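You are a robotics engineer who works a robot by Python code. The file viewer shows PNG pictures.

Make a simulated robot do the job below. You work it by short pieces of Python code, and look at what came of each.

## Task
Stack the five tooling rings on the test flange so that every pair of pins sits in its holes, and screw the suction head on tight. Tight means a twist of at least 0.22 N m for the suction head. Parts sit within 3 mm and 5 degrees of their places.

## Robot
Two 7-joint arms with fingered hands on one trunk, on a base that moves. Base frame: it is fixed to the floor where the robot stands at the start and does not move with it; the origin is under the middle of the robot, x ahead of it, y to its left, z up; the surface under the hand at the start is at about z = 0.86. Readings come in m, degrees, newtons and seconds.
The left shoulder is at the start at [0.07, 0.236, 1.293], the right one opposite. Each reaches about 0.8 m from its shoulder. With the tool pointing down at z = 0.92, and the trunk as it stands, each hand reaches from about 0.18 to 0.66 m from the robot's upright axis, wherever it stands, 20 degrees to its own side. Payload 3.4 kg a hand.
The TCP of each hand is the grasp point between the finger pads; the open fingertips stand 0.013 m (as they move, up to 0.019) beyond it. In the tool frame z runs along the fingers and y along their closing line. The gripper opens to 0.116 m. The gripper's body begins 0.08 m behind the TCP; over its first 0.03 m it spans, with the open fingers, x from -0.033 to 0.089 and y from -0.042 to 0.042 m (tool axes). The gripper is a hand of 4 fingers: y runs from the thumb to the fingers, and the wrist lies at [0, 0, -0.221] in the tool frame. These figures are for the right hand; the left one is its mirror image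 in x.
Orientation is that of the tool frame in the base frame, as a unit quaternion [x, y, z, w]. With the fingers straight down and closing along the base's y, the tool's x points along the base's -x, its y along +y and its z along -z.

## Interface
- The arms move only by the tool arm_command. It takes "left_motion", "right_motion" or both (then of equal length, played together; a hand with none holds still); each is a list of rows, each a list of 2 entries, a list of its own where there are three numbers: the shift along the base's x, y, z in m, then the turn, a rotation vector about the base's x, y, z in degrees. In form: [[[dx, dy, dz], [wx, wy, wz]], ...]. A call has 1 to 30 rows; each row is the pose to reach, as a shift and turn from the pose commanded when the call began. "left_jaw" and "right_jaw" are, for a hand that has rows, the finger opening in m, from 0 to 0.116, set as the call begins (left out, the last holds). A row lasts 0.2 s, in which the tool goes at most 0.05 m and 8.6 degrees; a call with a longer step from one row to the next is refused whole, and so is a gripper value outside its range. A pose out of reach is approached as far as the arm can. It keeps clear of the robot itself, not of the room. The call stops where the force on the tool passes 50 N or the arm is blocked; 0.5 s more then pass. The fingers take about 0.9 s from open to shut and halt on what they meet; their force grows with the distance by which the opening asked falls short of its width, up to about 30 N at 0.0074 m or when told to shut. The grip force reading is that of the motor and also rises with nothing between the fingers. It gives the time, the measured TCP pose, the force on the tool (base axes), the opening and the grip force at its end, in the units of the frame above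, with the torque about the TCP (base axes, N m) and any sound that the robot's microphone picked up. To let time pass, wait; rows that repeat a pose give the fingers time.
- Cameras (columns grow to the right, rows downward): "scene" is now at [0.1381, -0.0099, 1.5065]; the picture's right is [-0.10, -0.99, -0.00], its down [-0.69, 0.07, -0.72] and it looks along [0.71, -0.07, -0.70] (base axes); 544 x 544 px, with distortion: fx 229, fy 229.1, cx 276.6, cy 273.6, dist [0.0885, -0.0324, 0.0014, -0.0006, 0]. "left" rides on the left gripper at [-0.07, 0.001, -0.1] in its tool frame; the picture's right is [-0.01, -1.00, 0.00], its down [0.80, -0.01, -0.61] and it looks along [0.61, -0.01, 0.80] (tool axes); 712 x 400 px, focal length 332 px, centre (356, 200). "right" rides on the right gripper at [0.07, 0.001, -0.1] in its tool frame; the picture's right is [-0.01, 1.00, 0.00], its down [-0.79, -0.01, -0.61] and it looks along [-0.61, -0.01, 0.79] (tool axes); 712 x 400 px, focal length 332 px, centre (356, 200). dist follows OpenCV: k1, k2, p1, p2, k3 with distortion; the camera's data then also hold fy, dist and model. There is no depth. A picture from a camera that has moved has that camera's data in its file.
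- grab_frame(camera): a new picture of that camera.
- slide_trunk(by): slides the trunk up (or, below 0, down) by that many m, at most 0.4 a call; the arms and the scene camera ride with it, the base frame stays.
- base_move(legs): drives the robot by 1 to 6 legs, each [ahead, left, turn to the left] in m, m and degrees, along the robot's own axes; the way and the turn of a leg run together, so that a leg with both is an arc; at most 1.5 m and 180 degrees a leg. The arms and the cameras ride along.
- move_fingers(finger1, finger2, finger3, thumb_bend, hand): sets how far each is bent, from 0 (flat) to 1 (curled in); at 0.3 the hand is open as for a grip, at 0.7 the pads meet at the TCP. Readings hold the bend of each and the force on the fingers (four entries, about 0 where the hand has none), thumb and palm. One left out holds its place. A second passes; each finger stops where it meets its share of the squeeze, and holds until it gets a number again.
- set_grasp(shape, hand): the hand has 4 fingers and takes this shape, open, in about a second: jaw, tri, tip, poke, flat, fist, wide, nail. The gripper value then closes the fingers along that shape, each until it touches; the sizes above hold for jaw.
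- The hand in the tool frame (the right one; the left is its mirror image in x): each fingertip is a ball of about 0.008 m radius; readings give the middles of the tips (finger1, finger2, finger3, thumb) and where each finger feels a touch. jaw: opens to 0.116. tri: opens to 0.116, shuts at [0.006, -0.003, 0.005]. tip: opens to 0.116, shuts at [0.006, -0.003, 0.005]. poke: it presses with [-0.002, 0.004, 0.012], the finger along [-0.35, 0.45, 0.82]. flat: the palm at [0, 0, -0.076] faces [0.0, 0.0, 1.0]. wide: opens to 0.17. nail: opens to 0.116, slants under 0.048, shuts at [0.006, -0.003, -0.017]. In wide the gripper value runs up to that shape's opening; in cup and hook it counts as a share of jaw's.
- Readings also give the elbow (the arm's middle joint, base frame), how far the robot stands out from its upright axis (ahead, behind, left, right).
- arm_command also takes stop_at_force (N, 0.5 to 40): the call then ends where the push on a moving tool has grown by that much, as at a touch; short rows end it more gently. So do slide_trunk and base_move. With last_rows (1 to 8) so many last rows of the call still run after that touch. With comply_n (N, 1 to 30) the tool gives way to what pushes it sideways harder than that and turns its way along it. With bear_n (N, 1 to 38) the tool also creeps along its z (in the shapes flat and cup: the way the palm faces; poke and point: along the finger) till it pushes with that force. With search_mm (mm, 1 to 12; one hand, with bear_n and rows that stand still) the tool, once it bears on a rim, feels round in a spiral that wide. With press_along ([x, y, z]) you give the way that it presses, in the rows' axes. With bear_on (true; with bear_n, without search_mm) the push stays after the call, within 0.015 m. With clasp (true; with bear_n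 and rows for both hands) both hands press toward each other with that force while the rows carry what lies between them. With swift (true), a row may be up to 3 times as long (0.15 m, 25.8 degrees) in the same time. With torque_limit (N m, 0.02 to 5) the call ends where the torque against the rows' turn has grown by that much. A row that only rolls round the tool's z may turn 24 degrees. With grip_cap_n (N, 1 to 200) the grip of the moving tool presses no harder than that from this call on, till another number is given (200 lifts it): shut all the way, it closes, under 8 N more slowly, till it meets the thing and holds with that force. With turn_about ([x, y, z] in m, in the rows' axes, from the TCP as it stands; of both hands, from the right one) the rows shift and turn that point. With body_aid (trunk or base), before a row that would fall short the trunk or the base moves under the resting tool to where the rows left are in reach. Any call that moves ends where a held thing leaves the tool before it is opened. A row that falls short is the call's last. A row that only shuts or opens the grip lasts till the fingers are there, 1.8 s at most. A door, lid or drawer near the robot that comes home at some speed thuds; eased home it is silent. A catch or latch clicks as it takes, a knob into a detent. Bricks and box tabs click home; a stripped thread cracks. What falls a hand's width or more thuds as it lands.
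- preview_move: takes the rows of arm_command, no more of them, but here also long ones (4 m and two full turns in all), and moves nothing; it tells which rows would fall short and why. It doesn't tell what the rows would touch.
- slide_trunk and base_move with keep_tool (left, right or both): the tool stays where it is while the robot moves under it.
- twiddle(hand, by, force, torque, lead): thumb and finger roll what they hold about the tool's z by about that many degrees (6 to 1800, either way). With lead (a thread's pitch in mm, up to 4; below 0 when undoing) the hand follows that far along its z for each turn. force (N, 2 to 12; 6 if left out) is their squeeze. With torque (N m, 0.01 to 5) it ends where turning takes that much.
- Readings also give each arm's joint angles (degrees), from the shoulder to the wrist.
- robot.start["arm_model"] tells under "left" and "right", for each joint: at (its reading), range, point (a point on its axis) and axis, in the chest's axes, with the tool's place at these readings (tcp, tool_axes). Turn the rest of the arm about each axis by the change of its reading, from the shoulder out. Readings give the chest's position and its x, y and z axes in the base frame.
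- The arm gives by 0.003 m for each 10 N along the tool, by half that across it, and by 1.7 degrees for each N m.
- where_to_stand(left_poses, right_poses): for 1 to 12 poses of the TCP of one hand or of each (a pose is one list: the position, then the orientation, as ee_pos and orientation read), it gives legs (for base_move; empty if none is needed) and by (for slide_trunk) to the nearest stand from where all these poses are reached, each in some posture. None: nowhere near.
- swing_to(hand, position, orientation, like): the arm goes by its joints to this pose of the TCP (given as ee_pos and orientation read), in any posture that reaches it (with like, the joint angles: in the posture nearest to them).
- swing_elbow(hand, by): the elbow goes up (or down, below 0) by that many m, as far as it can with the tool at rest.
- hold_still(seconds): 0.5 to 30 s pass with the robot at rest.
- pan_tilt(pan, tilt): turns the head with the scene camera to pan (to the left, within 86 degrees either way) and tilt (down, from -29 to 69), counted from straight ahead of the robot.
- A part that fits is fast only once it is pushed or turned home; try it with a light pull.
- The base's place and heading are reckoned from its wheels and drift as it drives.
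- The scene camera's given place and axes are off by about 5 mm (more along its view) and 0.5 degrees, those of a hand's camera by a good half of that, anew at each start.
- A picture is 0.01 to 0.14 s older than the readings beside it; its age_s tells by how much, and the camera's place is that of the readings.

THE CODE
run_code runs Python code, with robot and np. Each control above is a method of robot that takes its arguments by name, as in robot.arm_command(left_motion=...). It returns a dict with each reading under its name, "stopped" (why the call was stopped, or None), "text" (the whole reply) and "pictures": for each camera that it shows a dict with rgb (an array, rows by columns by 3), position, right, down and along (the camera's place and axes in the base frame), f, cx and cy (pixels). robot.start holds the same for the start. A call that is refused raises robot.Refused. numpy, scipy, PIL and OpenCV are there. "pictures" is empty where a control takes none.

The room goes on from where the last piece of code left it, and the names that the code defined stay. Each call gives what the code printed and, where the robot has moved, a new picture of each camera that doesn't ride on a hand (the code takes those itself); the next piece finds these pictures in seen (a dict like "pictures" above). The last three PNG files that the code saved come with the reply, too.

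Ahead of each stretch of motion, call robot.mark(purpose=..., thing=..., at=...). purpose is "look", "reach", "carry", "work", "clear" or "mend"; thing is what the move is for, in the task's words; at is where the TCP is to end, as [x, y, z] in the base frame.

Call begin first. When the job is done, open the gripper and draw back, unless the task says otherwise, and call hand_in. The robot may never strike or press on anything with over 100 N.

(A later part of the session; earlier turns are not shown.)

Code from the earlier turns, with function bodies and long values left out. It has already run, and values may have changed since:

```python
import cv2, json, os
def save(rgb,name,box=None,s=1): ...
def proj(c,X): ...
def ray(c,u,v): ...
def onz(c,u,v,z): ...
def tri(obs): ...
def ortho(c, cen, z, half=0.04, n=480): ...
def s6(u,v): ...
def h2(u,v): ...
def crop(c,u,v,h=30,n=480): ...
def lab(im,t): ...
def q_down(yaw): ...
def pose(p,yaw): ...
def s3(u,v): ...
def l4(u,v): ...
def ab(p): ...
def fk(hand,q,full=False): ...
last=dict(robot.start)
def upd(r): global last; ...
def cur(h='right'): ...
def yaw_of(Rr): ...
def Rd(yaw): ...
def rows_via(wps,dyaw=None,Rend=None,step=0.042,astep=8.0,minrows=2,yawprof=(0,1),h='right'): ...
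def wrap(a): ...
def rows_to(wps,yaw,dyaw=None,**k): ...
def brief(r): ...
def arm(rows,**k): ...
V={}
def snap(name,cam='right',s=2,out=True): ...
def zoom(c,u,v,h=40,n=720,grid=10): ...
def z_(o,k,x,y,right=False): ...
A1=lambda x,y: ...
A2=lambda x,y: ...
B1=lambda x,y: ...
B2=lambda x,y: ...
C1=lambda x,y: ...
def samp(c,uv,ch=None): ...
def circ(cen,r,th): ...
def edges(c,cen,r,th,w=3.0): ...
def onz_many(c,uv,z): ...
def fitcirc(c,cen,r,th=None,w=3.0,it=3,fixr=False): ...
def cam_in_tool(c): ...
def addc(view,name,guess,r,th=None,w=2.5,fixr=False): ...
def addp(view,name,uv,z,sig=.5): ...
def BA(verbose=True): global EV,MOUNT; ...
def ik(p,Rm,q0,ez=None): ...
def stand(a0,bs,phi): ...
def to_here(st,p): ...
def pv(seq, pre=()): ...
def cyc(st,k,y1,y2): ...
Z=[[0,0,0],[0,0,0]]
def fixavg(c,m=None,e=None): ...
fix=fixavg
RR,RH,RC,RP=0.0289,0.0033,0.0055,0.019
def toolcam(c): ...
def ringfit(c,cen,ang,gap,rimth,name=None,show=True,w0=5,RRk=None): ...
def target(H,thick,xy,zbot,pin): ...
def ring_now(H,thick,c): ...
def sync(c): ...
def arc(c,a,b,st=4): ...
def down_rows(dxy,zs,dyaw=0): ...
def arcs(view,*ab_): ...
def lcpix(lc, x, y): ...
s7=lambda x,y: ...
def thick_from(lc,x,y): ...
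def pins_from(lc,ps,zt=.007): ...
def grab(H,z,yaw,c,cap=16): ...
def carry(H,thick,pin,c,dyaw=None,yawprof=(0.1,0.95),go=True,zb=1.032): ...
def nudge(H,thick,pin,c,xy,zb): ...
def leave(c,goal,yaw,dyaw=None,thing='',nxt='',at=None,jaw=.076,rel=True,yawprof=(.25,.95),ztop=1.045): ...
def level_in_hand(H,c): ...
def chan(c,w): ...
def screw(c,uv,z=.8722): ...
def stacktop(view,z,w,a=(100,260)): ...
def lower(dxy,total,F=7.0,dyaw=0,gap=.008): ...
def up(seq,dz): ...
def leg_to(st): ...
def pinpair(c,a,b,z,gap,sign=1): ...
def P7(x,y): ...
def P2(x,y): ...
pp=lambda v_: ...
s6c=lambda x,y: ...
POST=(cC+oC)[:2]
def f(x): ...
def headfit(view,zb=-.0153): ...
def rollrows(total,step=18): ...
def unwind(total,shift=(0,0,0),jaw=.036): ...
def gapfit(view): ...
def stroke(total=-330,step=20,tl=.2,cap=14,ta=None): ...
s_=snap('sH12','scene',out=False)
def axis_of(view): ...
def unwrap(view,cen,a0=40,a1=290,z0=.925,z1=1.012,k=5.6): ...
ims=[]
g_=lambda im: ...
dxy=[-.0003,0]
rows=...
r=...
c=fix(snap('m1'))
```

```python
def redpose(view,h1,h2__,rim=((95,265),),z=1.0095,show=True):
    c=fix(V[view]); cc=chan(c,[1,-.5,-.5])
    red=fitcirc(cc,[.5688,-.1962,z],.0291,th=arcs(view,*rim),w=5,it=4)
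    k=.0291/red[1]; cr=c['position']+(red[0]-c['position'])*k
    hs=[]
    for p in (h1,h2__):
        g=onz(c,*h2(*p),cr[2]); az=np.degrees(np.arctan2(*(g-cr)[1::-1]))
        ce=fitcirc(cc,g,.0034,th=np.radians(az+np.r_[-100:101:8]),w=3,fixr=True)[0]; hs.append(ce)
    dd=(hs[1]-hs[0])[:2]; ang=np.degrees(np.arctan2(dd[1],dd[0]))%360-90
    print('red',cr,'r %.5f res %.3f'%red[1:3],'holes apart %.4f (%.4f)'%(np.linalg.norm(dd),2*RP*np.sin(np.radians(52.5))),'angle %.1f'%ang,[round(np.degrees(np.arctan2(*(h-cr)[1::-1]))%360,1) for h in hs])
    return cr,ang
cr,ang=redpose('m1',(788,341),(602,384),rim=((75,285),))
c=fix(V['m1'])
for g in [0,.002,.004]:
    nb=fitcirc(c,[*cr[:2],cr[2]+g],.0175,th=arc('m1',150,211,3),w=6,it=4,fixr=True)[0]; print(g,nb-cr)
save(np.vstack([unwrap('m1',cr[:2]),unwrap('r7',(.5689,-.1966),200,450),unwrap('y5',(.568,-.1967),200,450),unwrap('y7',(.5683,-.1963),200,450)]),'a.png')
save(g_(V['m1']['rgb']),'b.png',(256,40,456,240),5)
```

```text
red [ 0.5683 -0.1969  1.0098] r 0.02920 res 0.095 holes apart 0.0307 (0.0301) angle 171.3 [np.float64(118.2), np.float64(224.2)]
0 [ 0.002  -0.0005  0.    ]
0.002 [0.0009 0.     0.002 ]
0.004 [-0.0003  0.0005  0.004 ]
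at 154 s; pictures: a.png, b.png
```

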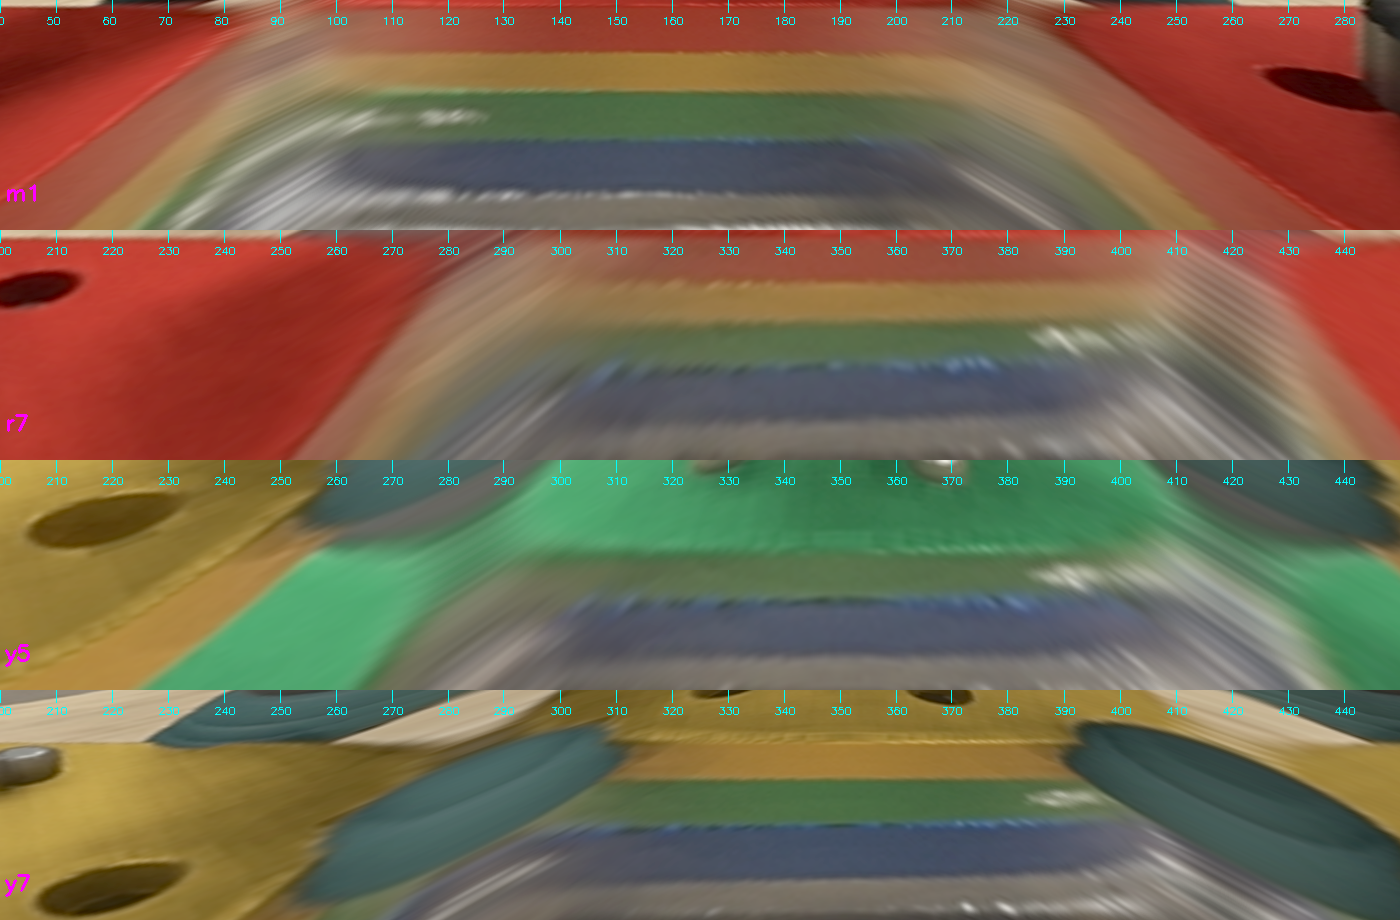

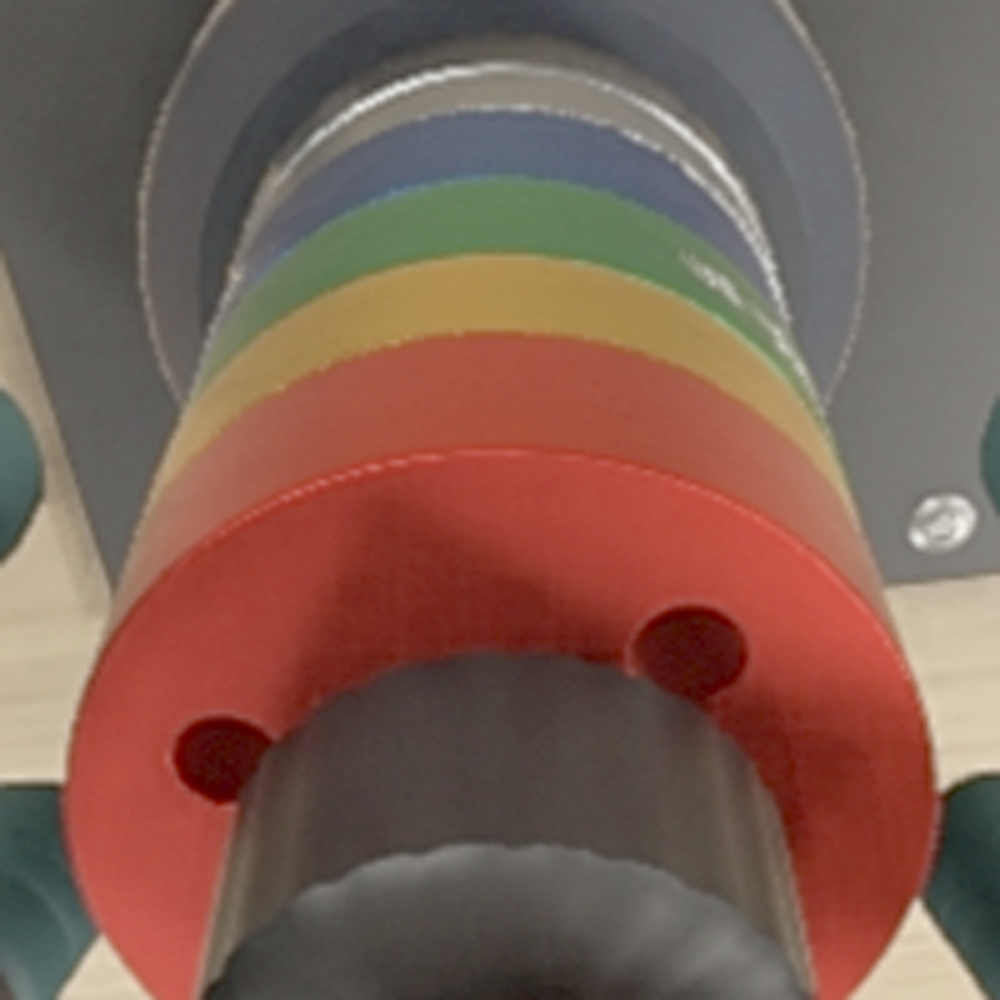

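```python
r=arm([Z],right_jaw=0.0,grip_cap_n=10); print(r['right_finger forces'],r['right_fingertips'],r.get('right_touch'))
snap('m2',out=False); cr,ang=redpose('m2',(788,341),(602,384),rim=((100,260),))
dy=-float(np.clip(ang-165.0,4,8)); print(dy)
r=arm([[[0,0,0],[0,0,dy*k]] for k in (.33,.67,1)],torque_limit=.15); print(r['right_finger forces'])
c=fix(snap('m3')); cr,ang=redpose('m3',(788,341),(602,384),rim=((100,260),))
```

```text
t 155.7 stopped None pos [0.569, -0.1963, 0.9952] yaw -23.77 tilt [-0.54  0.23] F [0.8, -0.8, 0.7] T [-0.01, -0.03, -0.02] w 0.0393 gf 7.0 q [50.7, 72.1, -45.6, 134.0, -93.5, 102.2, -169.5] elbow [0.4702, -0.4793, 1.1591]
  >> right joints allow a turn about the tool's z of: [340.0, 0.0]
[8.2, 6.2, 6.4, 0.1, 7.9, 0.0] [[0.0191, 0.0262, 0.0039], [-0.0188, 0.0231, 0.0031], [-0.02, -0.0242, 0.0038], [0.0193, -0.0281, 0.0035]] [[0.0163, 0.023, 0.0039], [-0.0161, 0.0208, 0.0026], [-0.0165, -0.0234, 0.003], [0.0178, -0.0252, 0.0034]]
red [ 0.5679 -0.1962  1.0091] r 0.02895 res 0.073 holes apart 0.0310 (0.0301) angle 169.1 [np.float64(115.2), np.float64(223.0)]
-4.0630898538493625
t 157.0 stopped None pos [0.5714, -0.1958, 0.9949] yaw -27.77 tilt [-0.22  0.05] F [5.7, -3.1, 0.7] T [-0.02, -0.04, 0.02] w 0.0363 gf 9.8 q [50.7, 72.1, -45.5, 134.1, -93.5, 102.3, -165.5] elbow [0.4702, -0.4793, 1.1591]
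  >> right joints allow a turn about the tool's z of: [330.0, 0.0]
[9.8, 8.8, 9.7, 0.0, 9.6, 0.1]
red [ 0.5691 -0.1953  1.0092] r 0.02899 res 0.062 holes apart 0.0333 (0.0301) angle 169.0 [np.float64(112.2), np.float64(229.6)]
at 157 s; pictures: scene, m3.png
```

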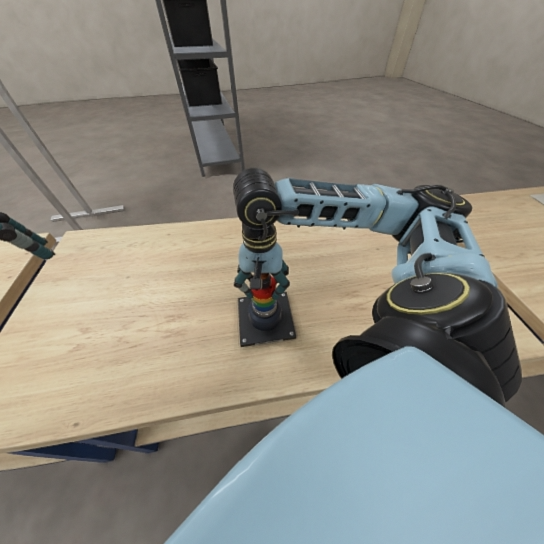

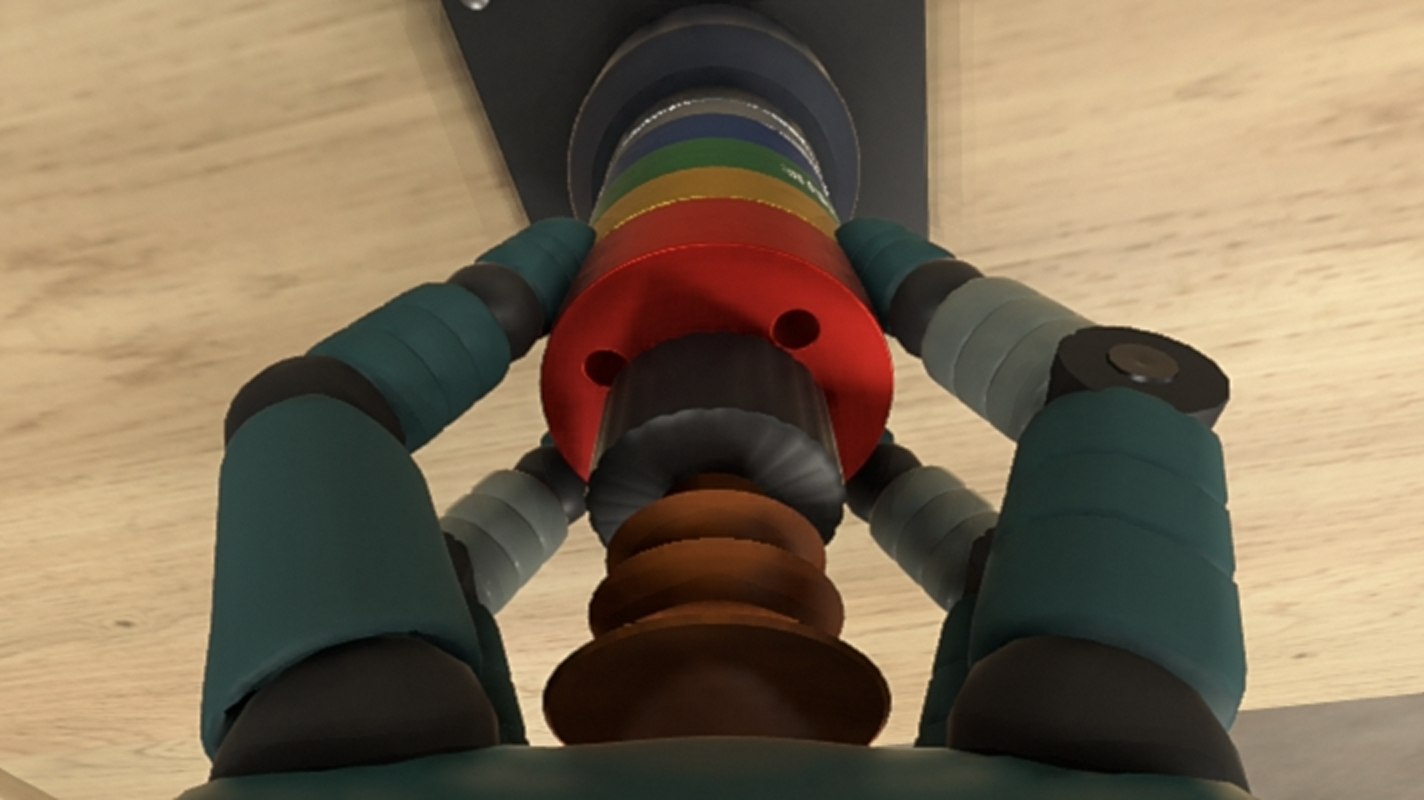

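```python
cr,ang=redpose('m3',(796,328),(605,369),rim=((75,285),))
print(last['right_fingertips'])
save(np.vstack([unwrap('m1',(.5683,-.1969)),unwrap('m3',cr[:2])]),'a.png')
save(np.hstack([g_(V['m2']['rgb'])[20:220,256:456].repeat(4,0).repeat(4,1),g_(V['m3']['rgb'])[20:220,256:456].repeat(4,0).repeat(4,1)]),'b.png')
```

```text
red [ 0.5692 -0.1954  1.0089] r 0.02891 res 0.086 holes apart 0.0311 (0.0301) angle 165.5 [np.float64(111.8), np.float64(219.8)]
[[0.0192, 0.0261, 0.0054], [-0.0188, 0.0208, 0.0042], [-0.0193, -0.0213, 0.0041], [0.0188, -0.0266, 0.0046]]
at 157 s; pictures: a.png, b.png
```

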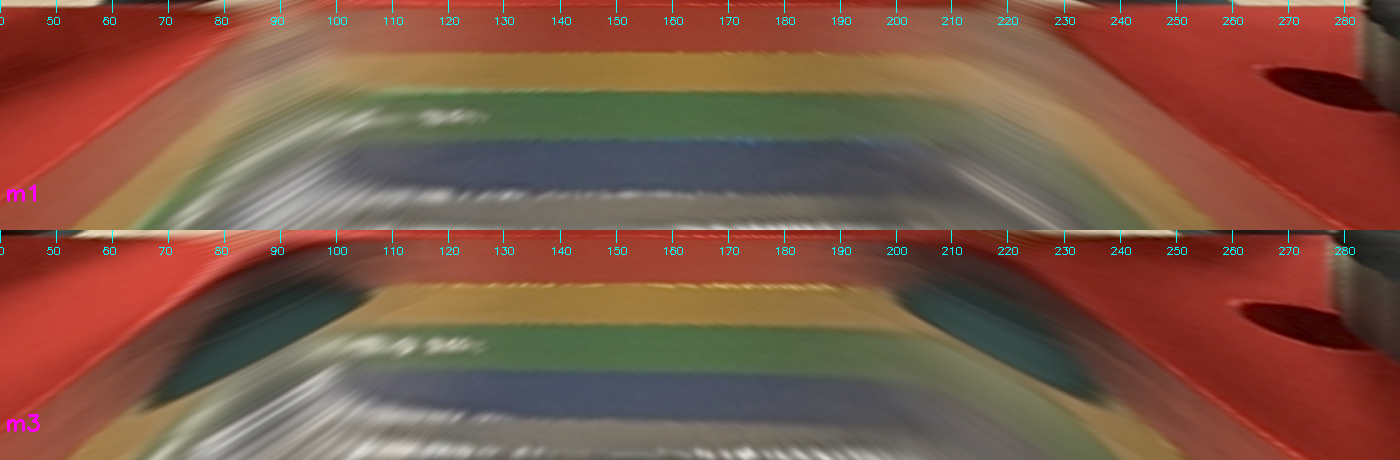

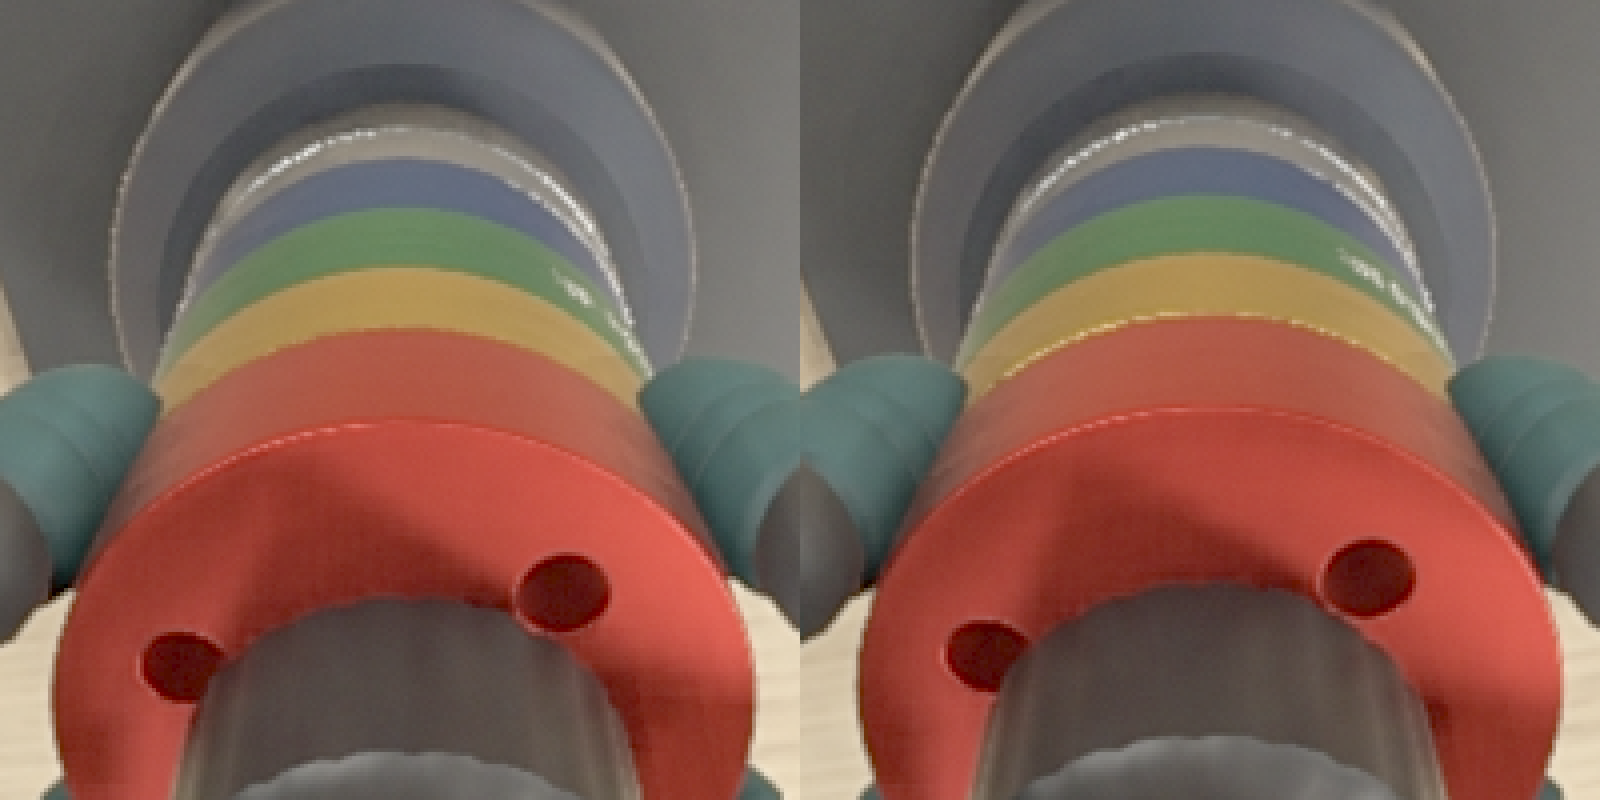

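```python
r=arm([[[0,0,0],[0,0,-1.5]]],torque_limit=.15)
r=arm([Z],right_jaw=.062)
c=fix(snap('m4')); print(c['T'])
pr=[tuple((proj(c,np.array([.5687+RP*np.cos(np.radians(164.1+s_*52.5)),-.1962+RP*np.sin(np.radians(164.1+s_*52.5)),1.0095]))+.5)*2-.5) for s_ in(-1,1)]; print(pr)
cr,ang=redpose('m4',pr[0],pr[1],rim=((75,285),))
save(np.vstack([unwrap('m1',(.5683,-.1969)),unwrap('m4',cr[:2])]),'a.png')
```

```text
t 157.8 stopped None pos [0.5716, -0.1982, 0.9964] yaw -29.32 tilt [-0.08  0.14] F [6.4, -3.9, 1.9] T [-0.04, -0.08, 0.02] w 0.0352 gf 10.6 q [50.7, 72.2, -45.4, 134.1, -93.6, 102.4, -164.0] elbow [0.4689, -0.4801, 1.1543]
  >> right joints allow a turn about the tool's z of: [330.0, 0.0]
t 160.2 stopped None pos [0.5713, -0.198, 0.9966] yaw -29.32 tilt [-0.19  0.17] F [0.2, 0.4, -0.3] T [0.01, -0.02, 0.01] w 0.063 gf 0.1 q [50.6, 72.4, -45.4, 133.8, -93.5, 102.2, -164.5] elbow [0.4709, -0.4792, 1.1549]
  >> right joints allow a turn about the tool's z of: [330.0, 0.0]
[ 0.5713 -0.1981  0.997 ]
[(np.float64(797.4364937188592), np.float64(322.80923845418084)), (np.float64(612.1406876891866), np.float64(361.7506215875287))]
red [ 0.5677 -0.1962  1.0103] r 0.02938 res 0.079 holes apart 0.0306 (0.0301) angle 162.2 [np.float64(109.1), np.float64(215.2)]
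at 160 s; pictures: scene, m4.png, a.png
```

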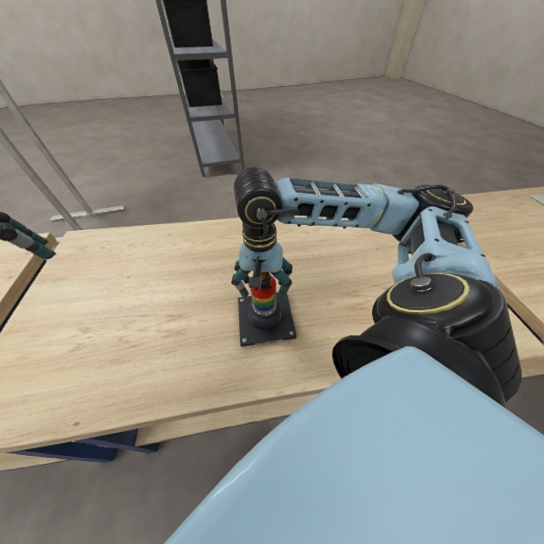

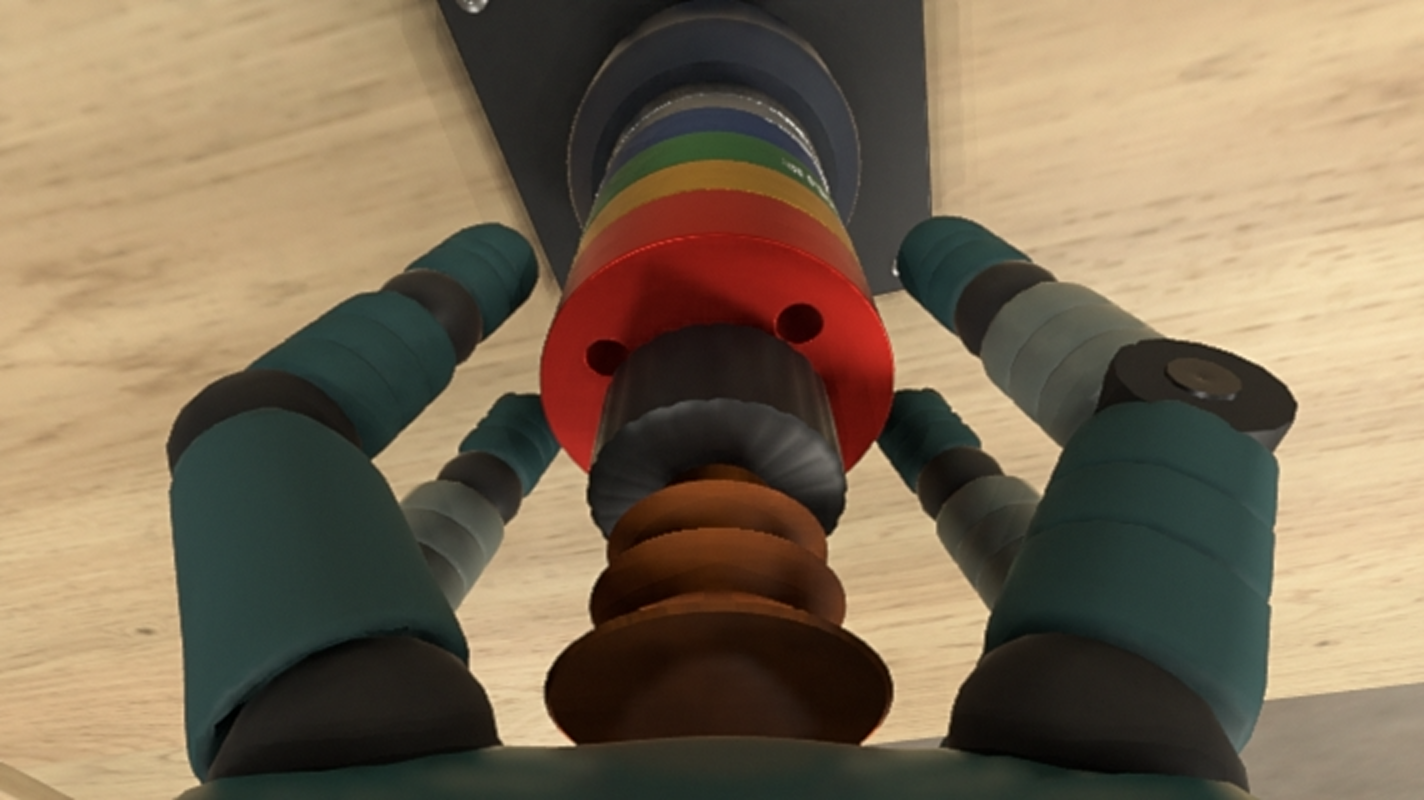

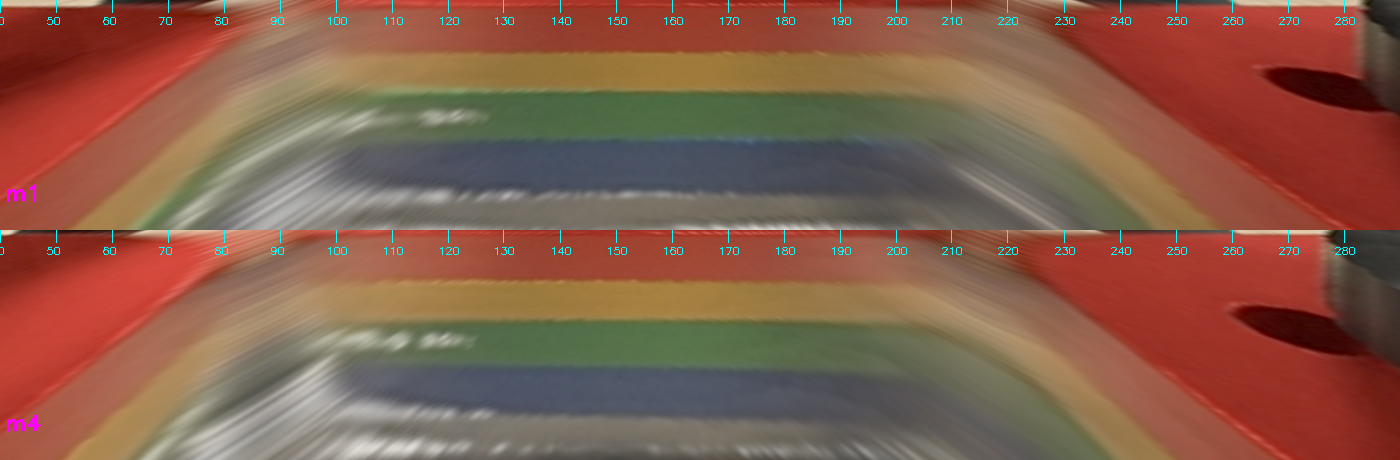

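```python
robot.mark(purpose='work',thing='suction head',at=[.5684,-.1962,1.031])
r=arm([[[-.0022*k,.0013*k,z],[0,0,3*k]] for k,z in [(.5,.008),(1,.022),(1,.031),(1,.034)]])
snap('h13'); cr,c=gapfit('h13')
def nutaxis(view):
    c=fix(V[view]); tc=toolcam(V[view])
    cc=chan(c,[1,-.5,-.5]); red=fitcirc(cc,[.5685,-.1962,1.0095],.0291,th=arcs(view,(140,220),(72,92),(268,288)),w=5,it=4,fixr=True)[0]
    print('red at',red,'TCP',c['T'],'offset',(red-c['T'])[:2]); return (red-c['T'])[:2]
o=nutaxis('h13')
```

```text
t 161.7 stopped None pos [0.566, -0.1961, 1.0288] yaw -26.24 tilt [-0.42  0.22] F [-0.2, 0.3, 0.8] T [0.02, 0.0, 0.0] w 0.0623 gf 0.1 q [54.9, 70.8, -42.5, 133.8, -88.2, 107.3, -165.3] elbow [0.4774, -0.472, 1.1601]
  >> right joints allow a turn about the tool's z of: [330.0, 0.0]
T [ 0.5666 -0.1965  1.0297] red [ 0.568  -0.1963  1.0081] res 0.073 gap by nut [0.0041 0.0048 0.0056] cup height over red 0.0542 cup lateral [-0.0001 -0.0002]
red at [ 0.5675 -0.1961  1.0095] TCP [ 0.5666 -0.1965  1.0297] offset [0.001  0.0004]
at 162 s; pictures: scene, h13.png
```

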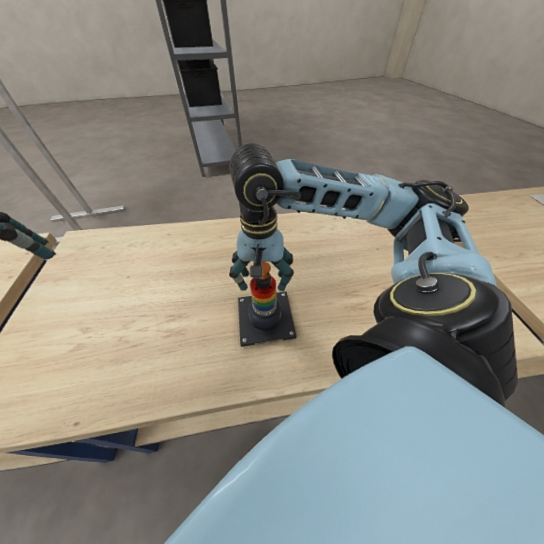

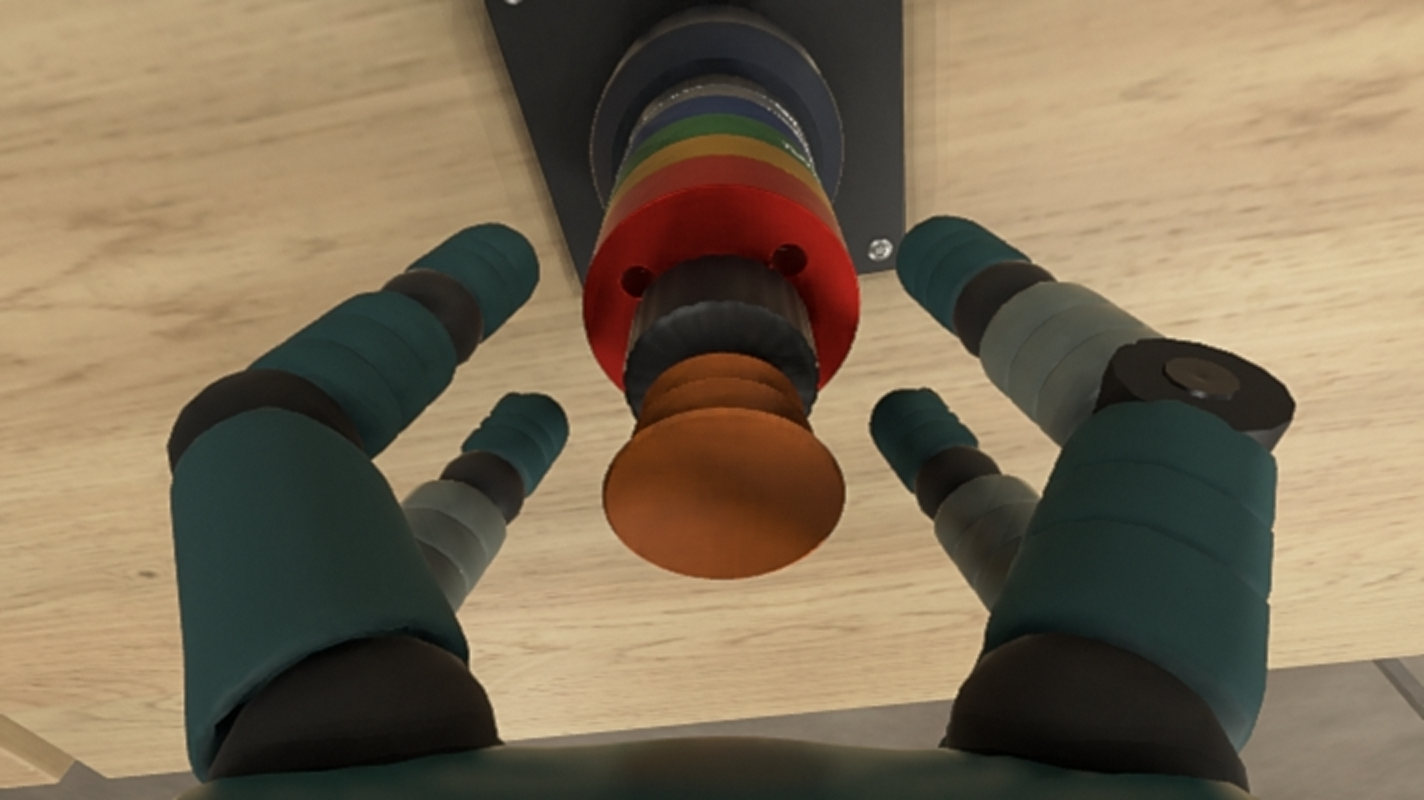

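```python
r=arm([[[.001,.0002,.001],[0,0,0]]],right_jaw=.03)
c=fix(snap('h14',out=False)); print(c['T'])
def stroke2(total,step=20,tl=.2,cap=12,pitch=.0015):
    rows=[Z]+[[[0,0,pitch*r_[1][2]/360],r_[1]] for r_ in rollrows(total,step)]
    pr=robot.preview_move(right_motion=rows)['text'].split('\n')[0]; assert pr.startswith('every'),pr
    r=arm(rows,right_jaw=0.0,grip_cap_n=cap,torque_limit=tl); print(r['right_finger forces'],r['right_fingertips']); return r
off_=np.array([.5683,-.1963])-c['T'][:2]; print(off_)
if np.linalg.norm(off_)<.0016:
    r=stroke2(-332); c=fix(snap('h15')); print(c['T'])
```

```text
t 162.6 stopped None pos [0.567, -0.1963, 1.0306] yaw -26.24 tilt [-0.42  0.22] F [-0.8, 0.5, -0.7] T [0.0, -0.01, 0.02] w 0.0324 gf 2.3 q [55.1, 70.6, -42.5, 133.5, -88.0, 107.6, -165.4] elbow [0.4769, -0.473, 1.1603]
  >> right joints allow a turn about the tool's z of: [330.0, 0.0]
[ 0.5674 -0.1957  1.031 ]
[ 0.0009 -0.0006]
t 167.9 stopped None pos [0.5663, -0.1958, 1.0293] yaw 1.38 tilt [-0.34 -0.  ] F [-2.2, -1.8, 0.4] T [-0.06, 0.02, 0.05] w 0.0133 gf 12.0 q [54.6, 70.3, -42.9, 133.5, -89.0, 107.3, 166.9] elbow [0.478, -0.4721, 1.1618]
  >> right joints allow a turn about the tool's z of: [0.0, -330.0]
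[12.5, 10.7, 13.8, 0.0, 9.8, 0.0] [[0.0193, 0.0113, 0.0035], [-0.0184, 0.0153, 0.0036], [-0.0183, -0.0151, 0.0042], [0.0183, -0.0127, 0.0039]]
[ 0.5673 -0.1958  1.0291]
at 168 s; pictures: scene, h15.png
```

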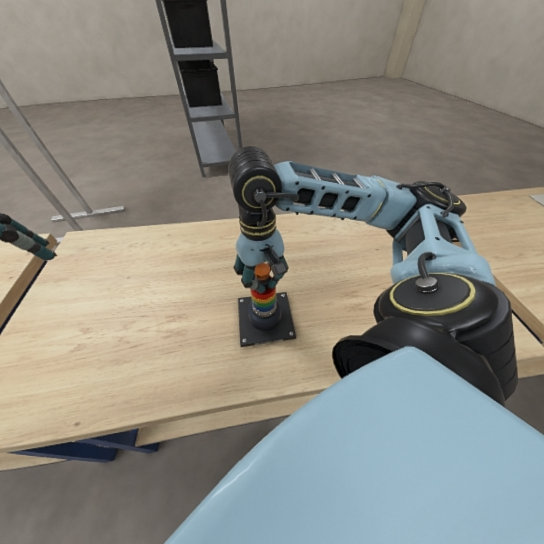

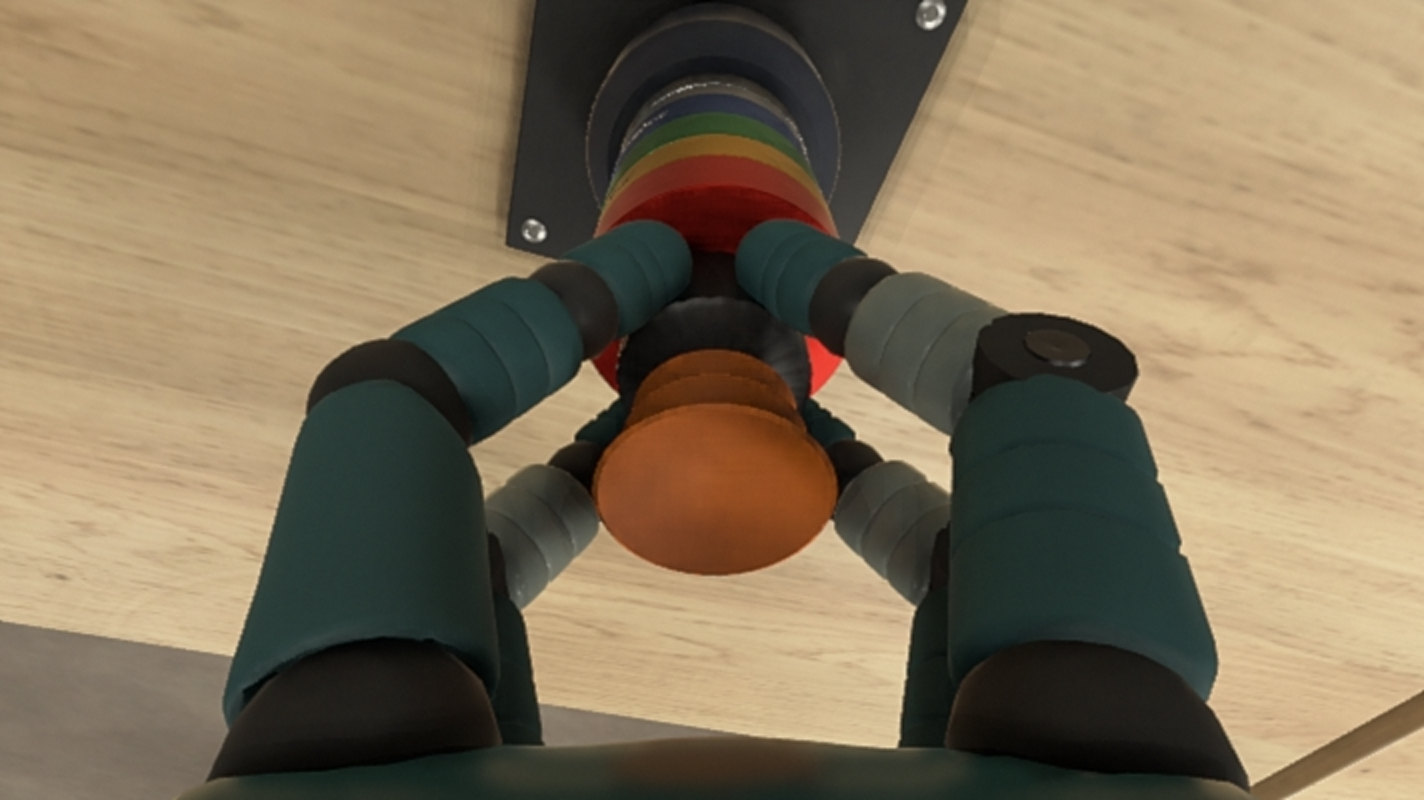

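```python
def predholes(c,cen=(.5680,-.1962),ang=163): return [tuple((proj(c,np.array([cen[0]+RP*np.cos(np.radians(ang+s_*52.5)),cen[1]+RP*np.sin(np.radians(ang+s_*52.5)),1.0095]))+.5)*2-.5) for s_ in(-1,1)]
r=unwind(332,(.0006,-.0002,.001),jaw=.04); snap('h16'); cr,c=gapfit('h16'); o=nutaxis('h16')
pr=predholes(c); _=redpose('h16',pr[0],pr[1],rim=((140,220),(72,92),(268,288)))
pr=predholes(fix(V['h13'])); _=redpose('h13',pr[0],pr[1],rim=((140,220),(72,92),(268,288)))
```

```text
t 172.8 stopped None pos [0.5666, -0.1957, 1.0316] yaw -26.46 tilt [-0.53  0.24] F [-1.0, -0.3, 0.6] T [-0.03, -0.02, 0.0] w 0.0413 gf 0.0 q [54.7, 70.4, -42.1, 133.4, -88.2, 107.7, -165.4] elbow [0.4786, -0.4726, 1.1602]
  >> right joints allow a turn about the tool's z of: [330.0, 0.0]
T [ 0.5673 -0.1957  1.0321] red [ 0.5678 -0.1958  1.0092] res 0.071 gap by nut [0.0032 0.0039 0.0047] cup height over red 0.0524 cup lateral [-0.0001 -0.0003]
red at [ 0.5677 -0.1957  1.0095] TCP [ 0.5673 -0.1957  1.0321] offset [ 0.0004 -0.    ]
red [ 0.5677 -0.1957  1.0095] r 0.02911 res 0.051 holes apart 0.0307 (0.0301) angle 161.1 [np.float64(108.7), np.float64(214.5)]
red [ 0.568  -0.1963  1.0081] r 0.02876 res 0.047 holes apart 0.0310 (0.0301) angle 162.2 [np.float64(108.3), np.float64(216.0)]
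at 173 s; pictures: scene, h16.png
```

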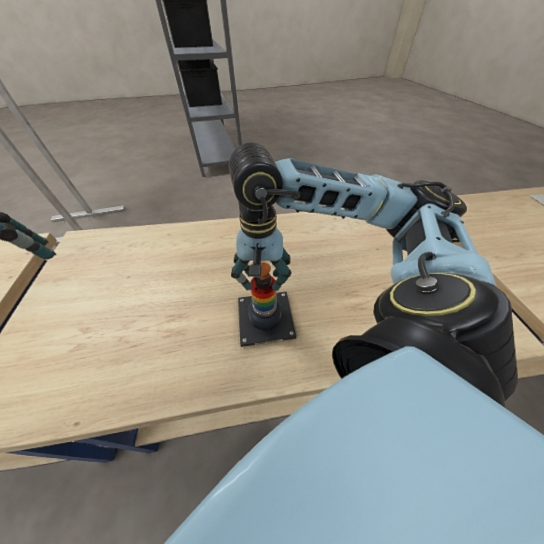

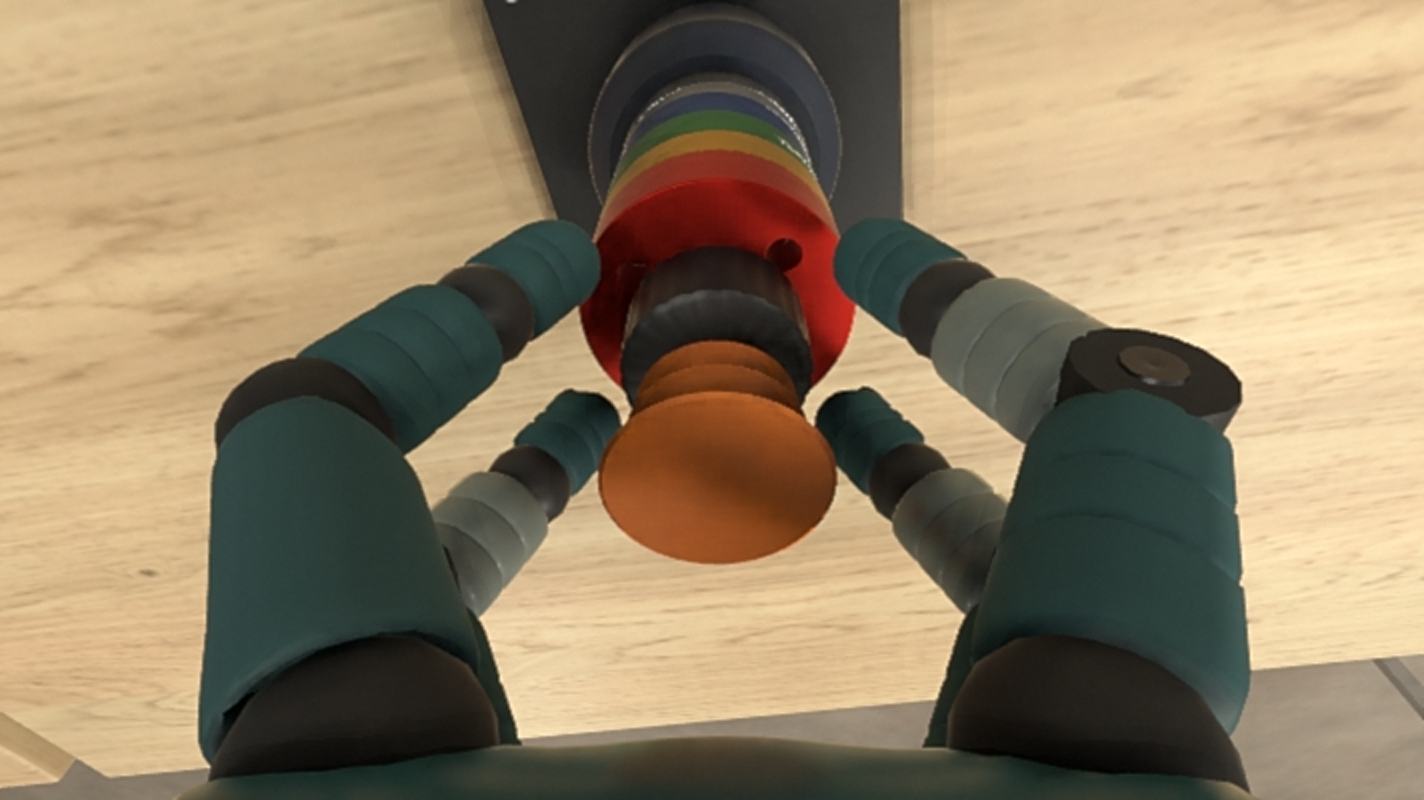

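```python
def cup3d(view):
    c=fix(V[view]); oc=chan(c,[1,-.3,-.7]); z=1.062 if view[0:2] not in('h2','h3') else .907
    ce,rr,res,e=fitcirc(oc,[*(c['T'][:2]),z],.0178,th=arc(view,-115,116,3),w=9,it=5)
    k=.0178/rr; return c['position']+(ce-c['position'])*k,rr,res,c
def housing(view):
    c=fix(V[view]); th=np.r_[arc(view,100,128,1.5),arc(view,232,260,1.5),]
    return fitcirc(c,[.567,-.196,.9175],.040,th=th,w=4,it=4)[:3]
for v_ in ['h2','h3','h7','h8','h9','h10','h11','h12','h13','h14','h15','h16']:
    p,rr,res,c=cup3d(v_); d=p-c['position']; t=((np.array([.5683,-.1962])-c['position'][:2])@d[:2])/(d[:2]@d[:2])
    print(v_,'Tz %.4f'%c['T'][2],'cup',p,'res %.3f'%res,'z on axis %.4f'%(c['position'][2]+t*d[2]), 'z-x combo %.4f'%(p[2]))
ims=[]
for v_ in ['h9','h12','h13','h16']:
    c=fix(V[v_]); ims.append(lab(g_(zoom(c,360,150,60,700)),v_))
save(np.vstack([np.hstack(ims[:2]),np.hstack(ims[2:])]),'a.png')
```

```text
h2 Tz 0.8753 cup [ 0.809  -0.4463  0.9067] res 0.073 z on axis 0.9123 z-x combo 0.9067
h3 Tz 0.8748 cup [ 0.8086 -0.4452  0.9073] res 0.077 z on axis 0.9162 z-x combo 0.9073
h7 Tz 1.0311 cup [ 0.5672 -0.1952  1.0653] res 0.087 z on axis 1.0639 z-x combo 1.0653
h8 Tz 1.0300 cup [ 0.5662 -0.195   1.0643] res 0.077 z on axis 1.0624 z-x combo 1.0643
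h9 Tz 1.0293 cup [ 0.5671 -0.1956  1.0639] res 0.155 z on axis 1.0626 z-x combo 1.0639
h10 Tz 1.0301 cup [ 0.568  -0.1954  1.0649] res 0.107 z on axis 1.0642 z-x combo 1.0649
h11 Tz 1.0259 cup [ 0.5661 -0.1964  1.0624] res 0.075 z on axis 1.0603 z-x combo 1.0624
h12 Tz 1.0263 cup [ 0.5677 -0.1955  1.0636] res 0.127 z on axis 1.0629 z-x combo 1.0636
h13 Tz 1.0297 cup [ 0.569  -0.197   1.0611] res 0.148 z on axis 1.0621 z-x combo 1.0611
h14 Tz 1.0310 cup [ 0.5674 -0.1956  1.0623] res 0.130 z on axis 1.0613 z-x combo 1.0623
h15 Tz 1.0291 cup [ 0.5669 -0.1964  1.0619] res 0.088 z on axis 1.0605 z-x combo 1.0619
h16 Tz 1.0321 cup [ 0.5678 -0.1961  1.0617] res 0.177 z on axis 1.0612 z-x combo 1.0617
zoom origin 300 90 scale 5.833333333333333
zoom origin 300 90 scale 5.833333333333333
zoom origin 300 90 scale 5.833333333333333
zoom origin 300 90 scale 5.833333333333333
at 173 s; pictures: a.png
```

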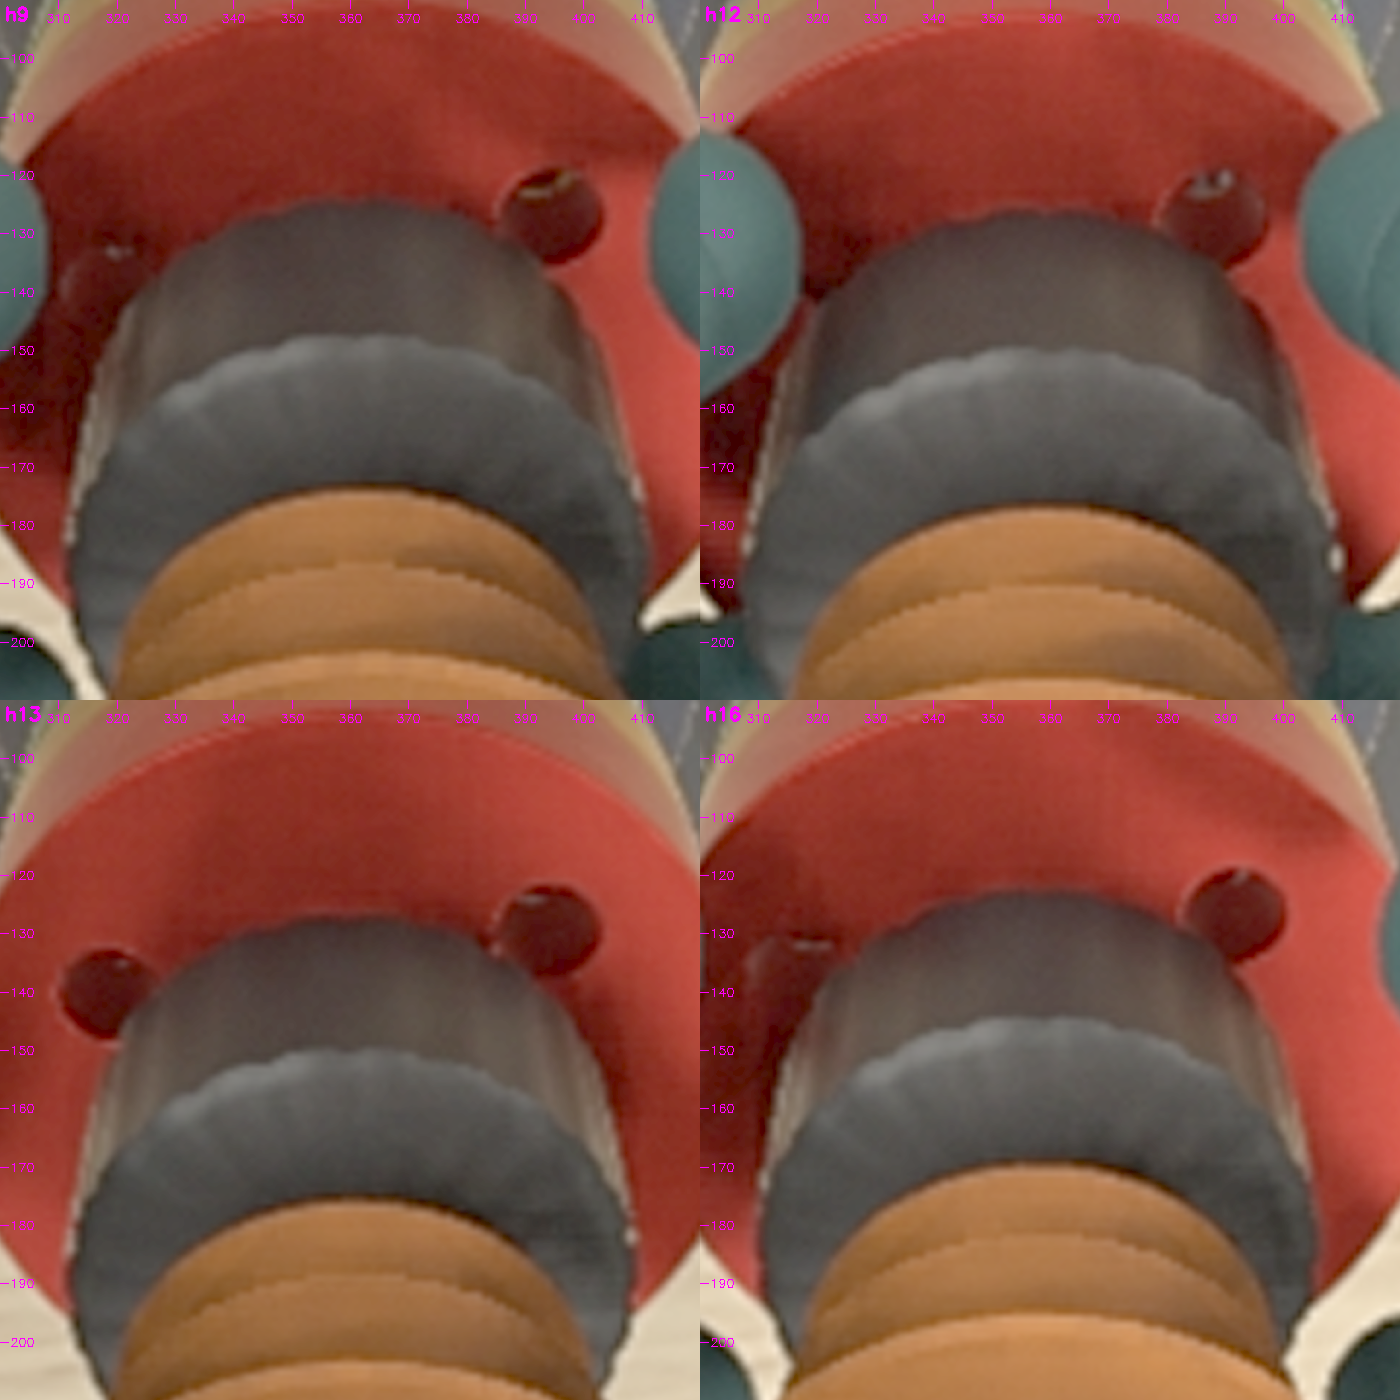

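```python
r=arm([[[.0002,-.0002,-.0015],[0,0,0]]],right_jaw=.03)
c=fix(snap('h17',out=False)); print(c['T'])
r=stroke2(-332,step=18,tl=.15); c=fix(snap('h18')); print(c['T'],cup3d('h18')[0])
```

```text
t 173.6 stopped None pos [0.5678, -0.1956, 1.0297] yaw -26.46 tilt [-0.53  0.24] F [-0.1, 0.1, 0.8] T [0.0, 0.0, -0.02] w 0.0298 gf 0.0 q [54.5, 70.5, -42.3, 133.4, -88.5, 107.5, -165.5] elbow [0.4786, -0.4726, 1.1602]
  >> right joints allow a turn about the tool's z of: [330.0, 0.0]
[ 0.5679 -0.1956  1.0296]
t 178.8 stopped None pos [0.568, -0.1952, 1.0279] yaw 1.38 tilt [-0.57  0.11] F [-2.9, -1.1, -0.6] T [-0.03, -0.01, 0.04] w 0.014 gf 12.3 q [54.2, 70.4, -42.6, 133.5, -88.8, 107.3, 166.8] elbow [0.4786, -0.4726, 1.1602]
  >> right joints allow a turn about the tool's z of: [0.0, -330.0]
[10.2, 12.1, 10.3, 0.0, 10.9, 0.0] [[0.0183, 0.0115, 0.0051], [-0.019, 0.0126, 0.0042], [-0.0183, -0.0159, 0.0038], [0.019, -0.0119, 0.0035]]
[ 0.5677 -0.1952  1.0274] [ 0.5674 -0.1959  1.0606]
at 179 s; pictures: scene, h18.png
```

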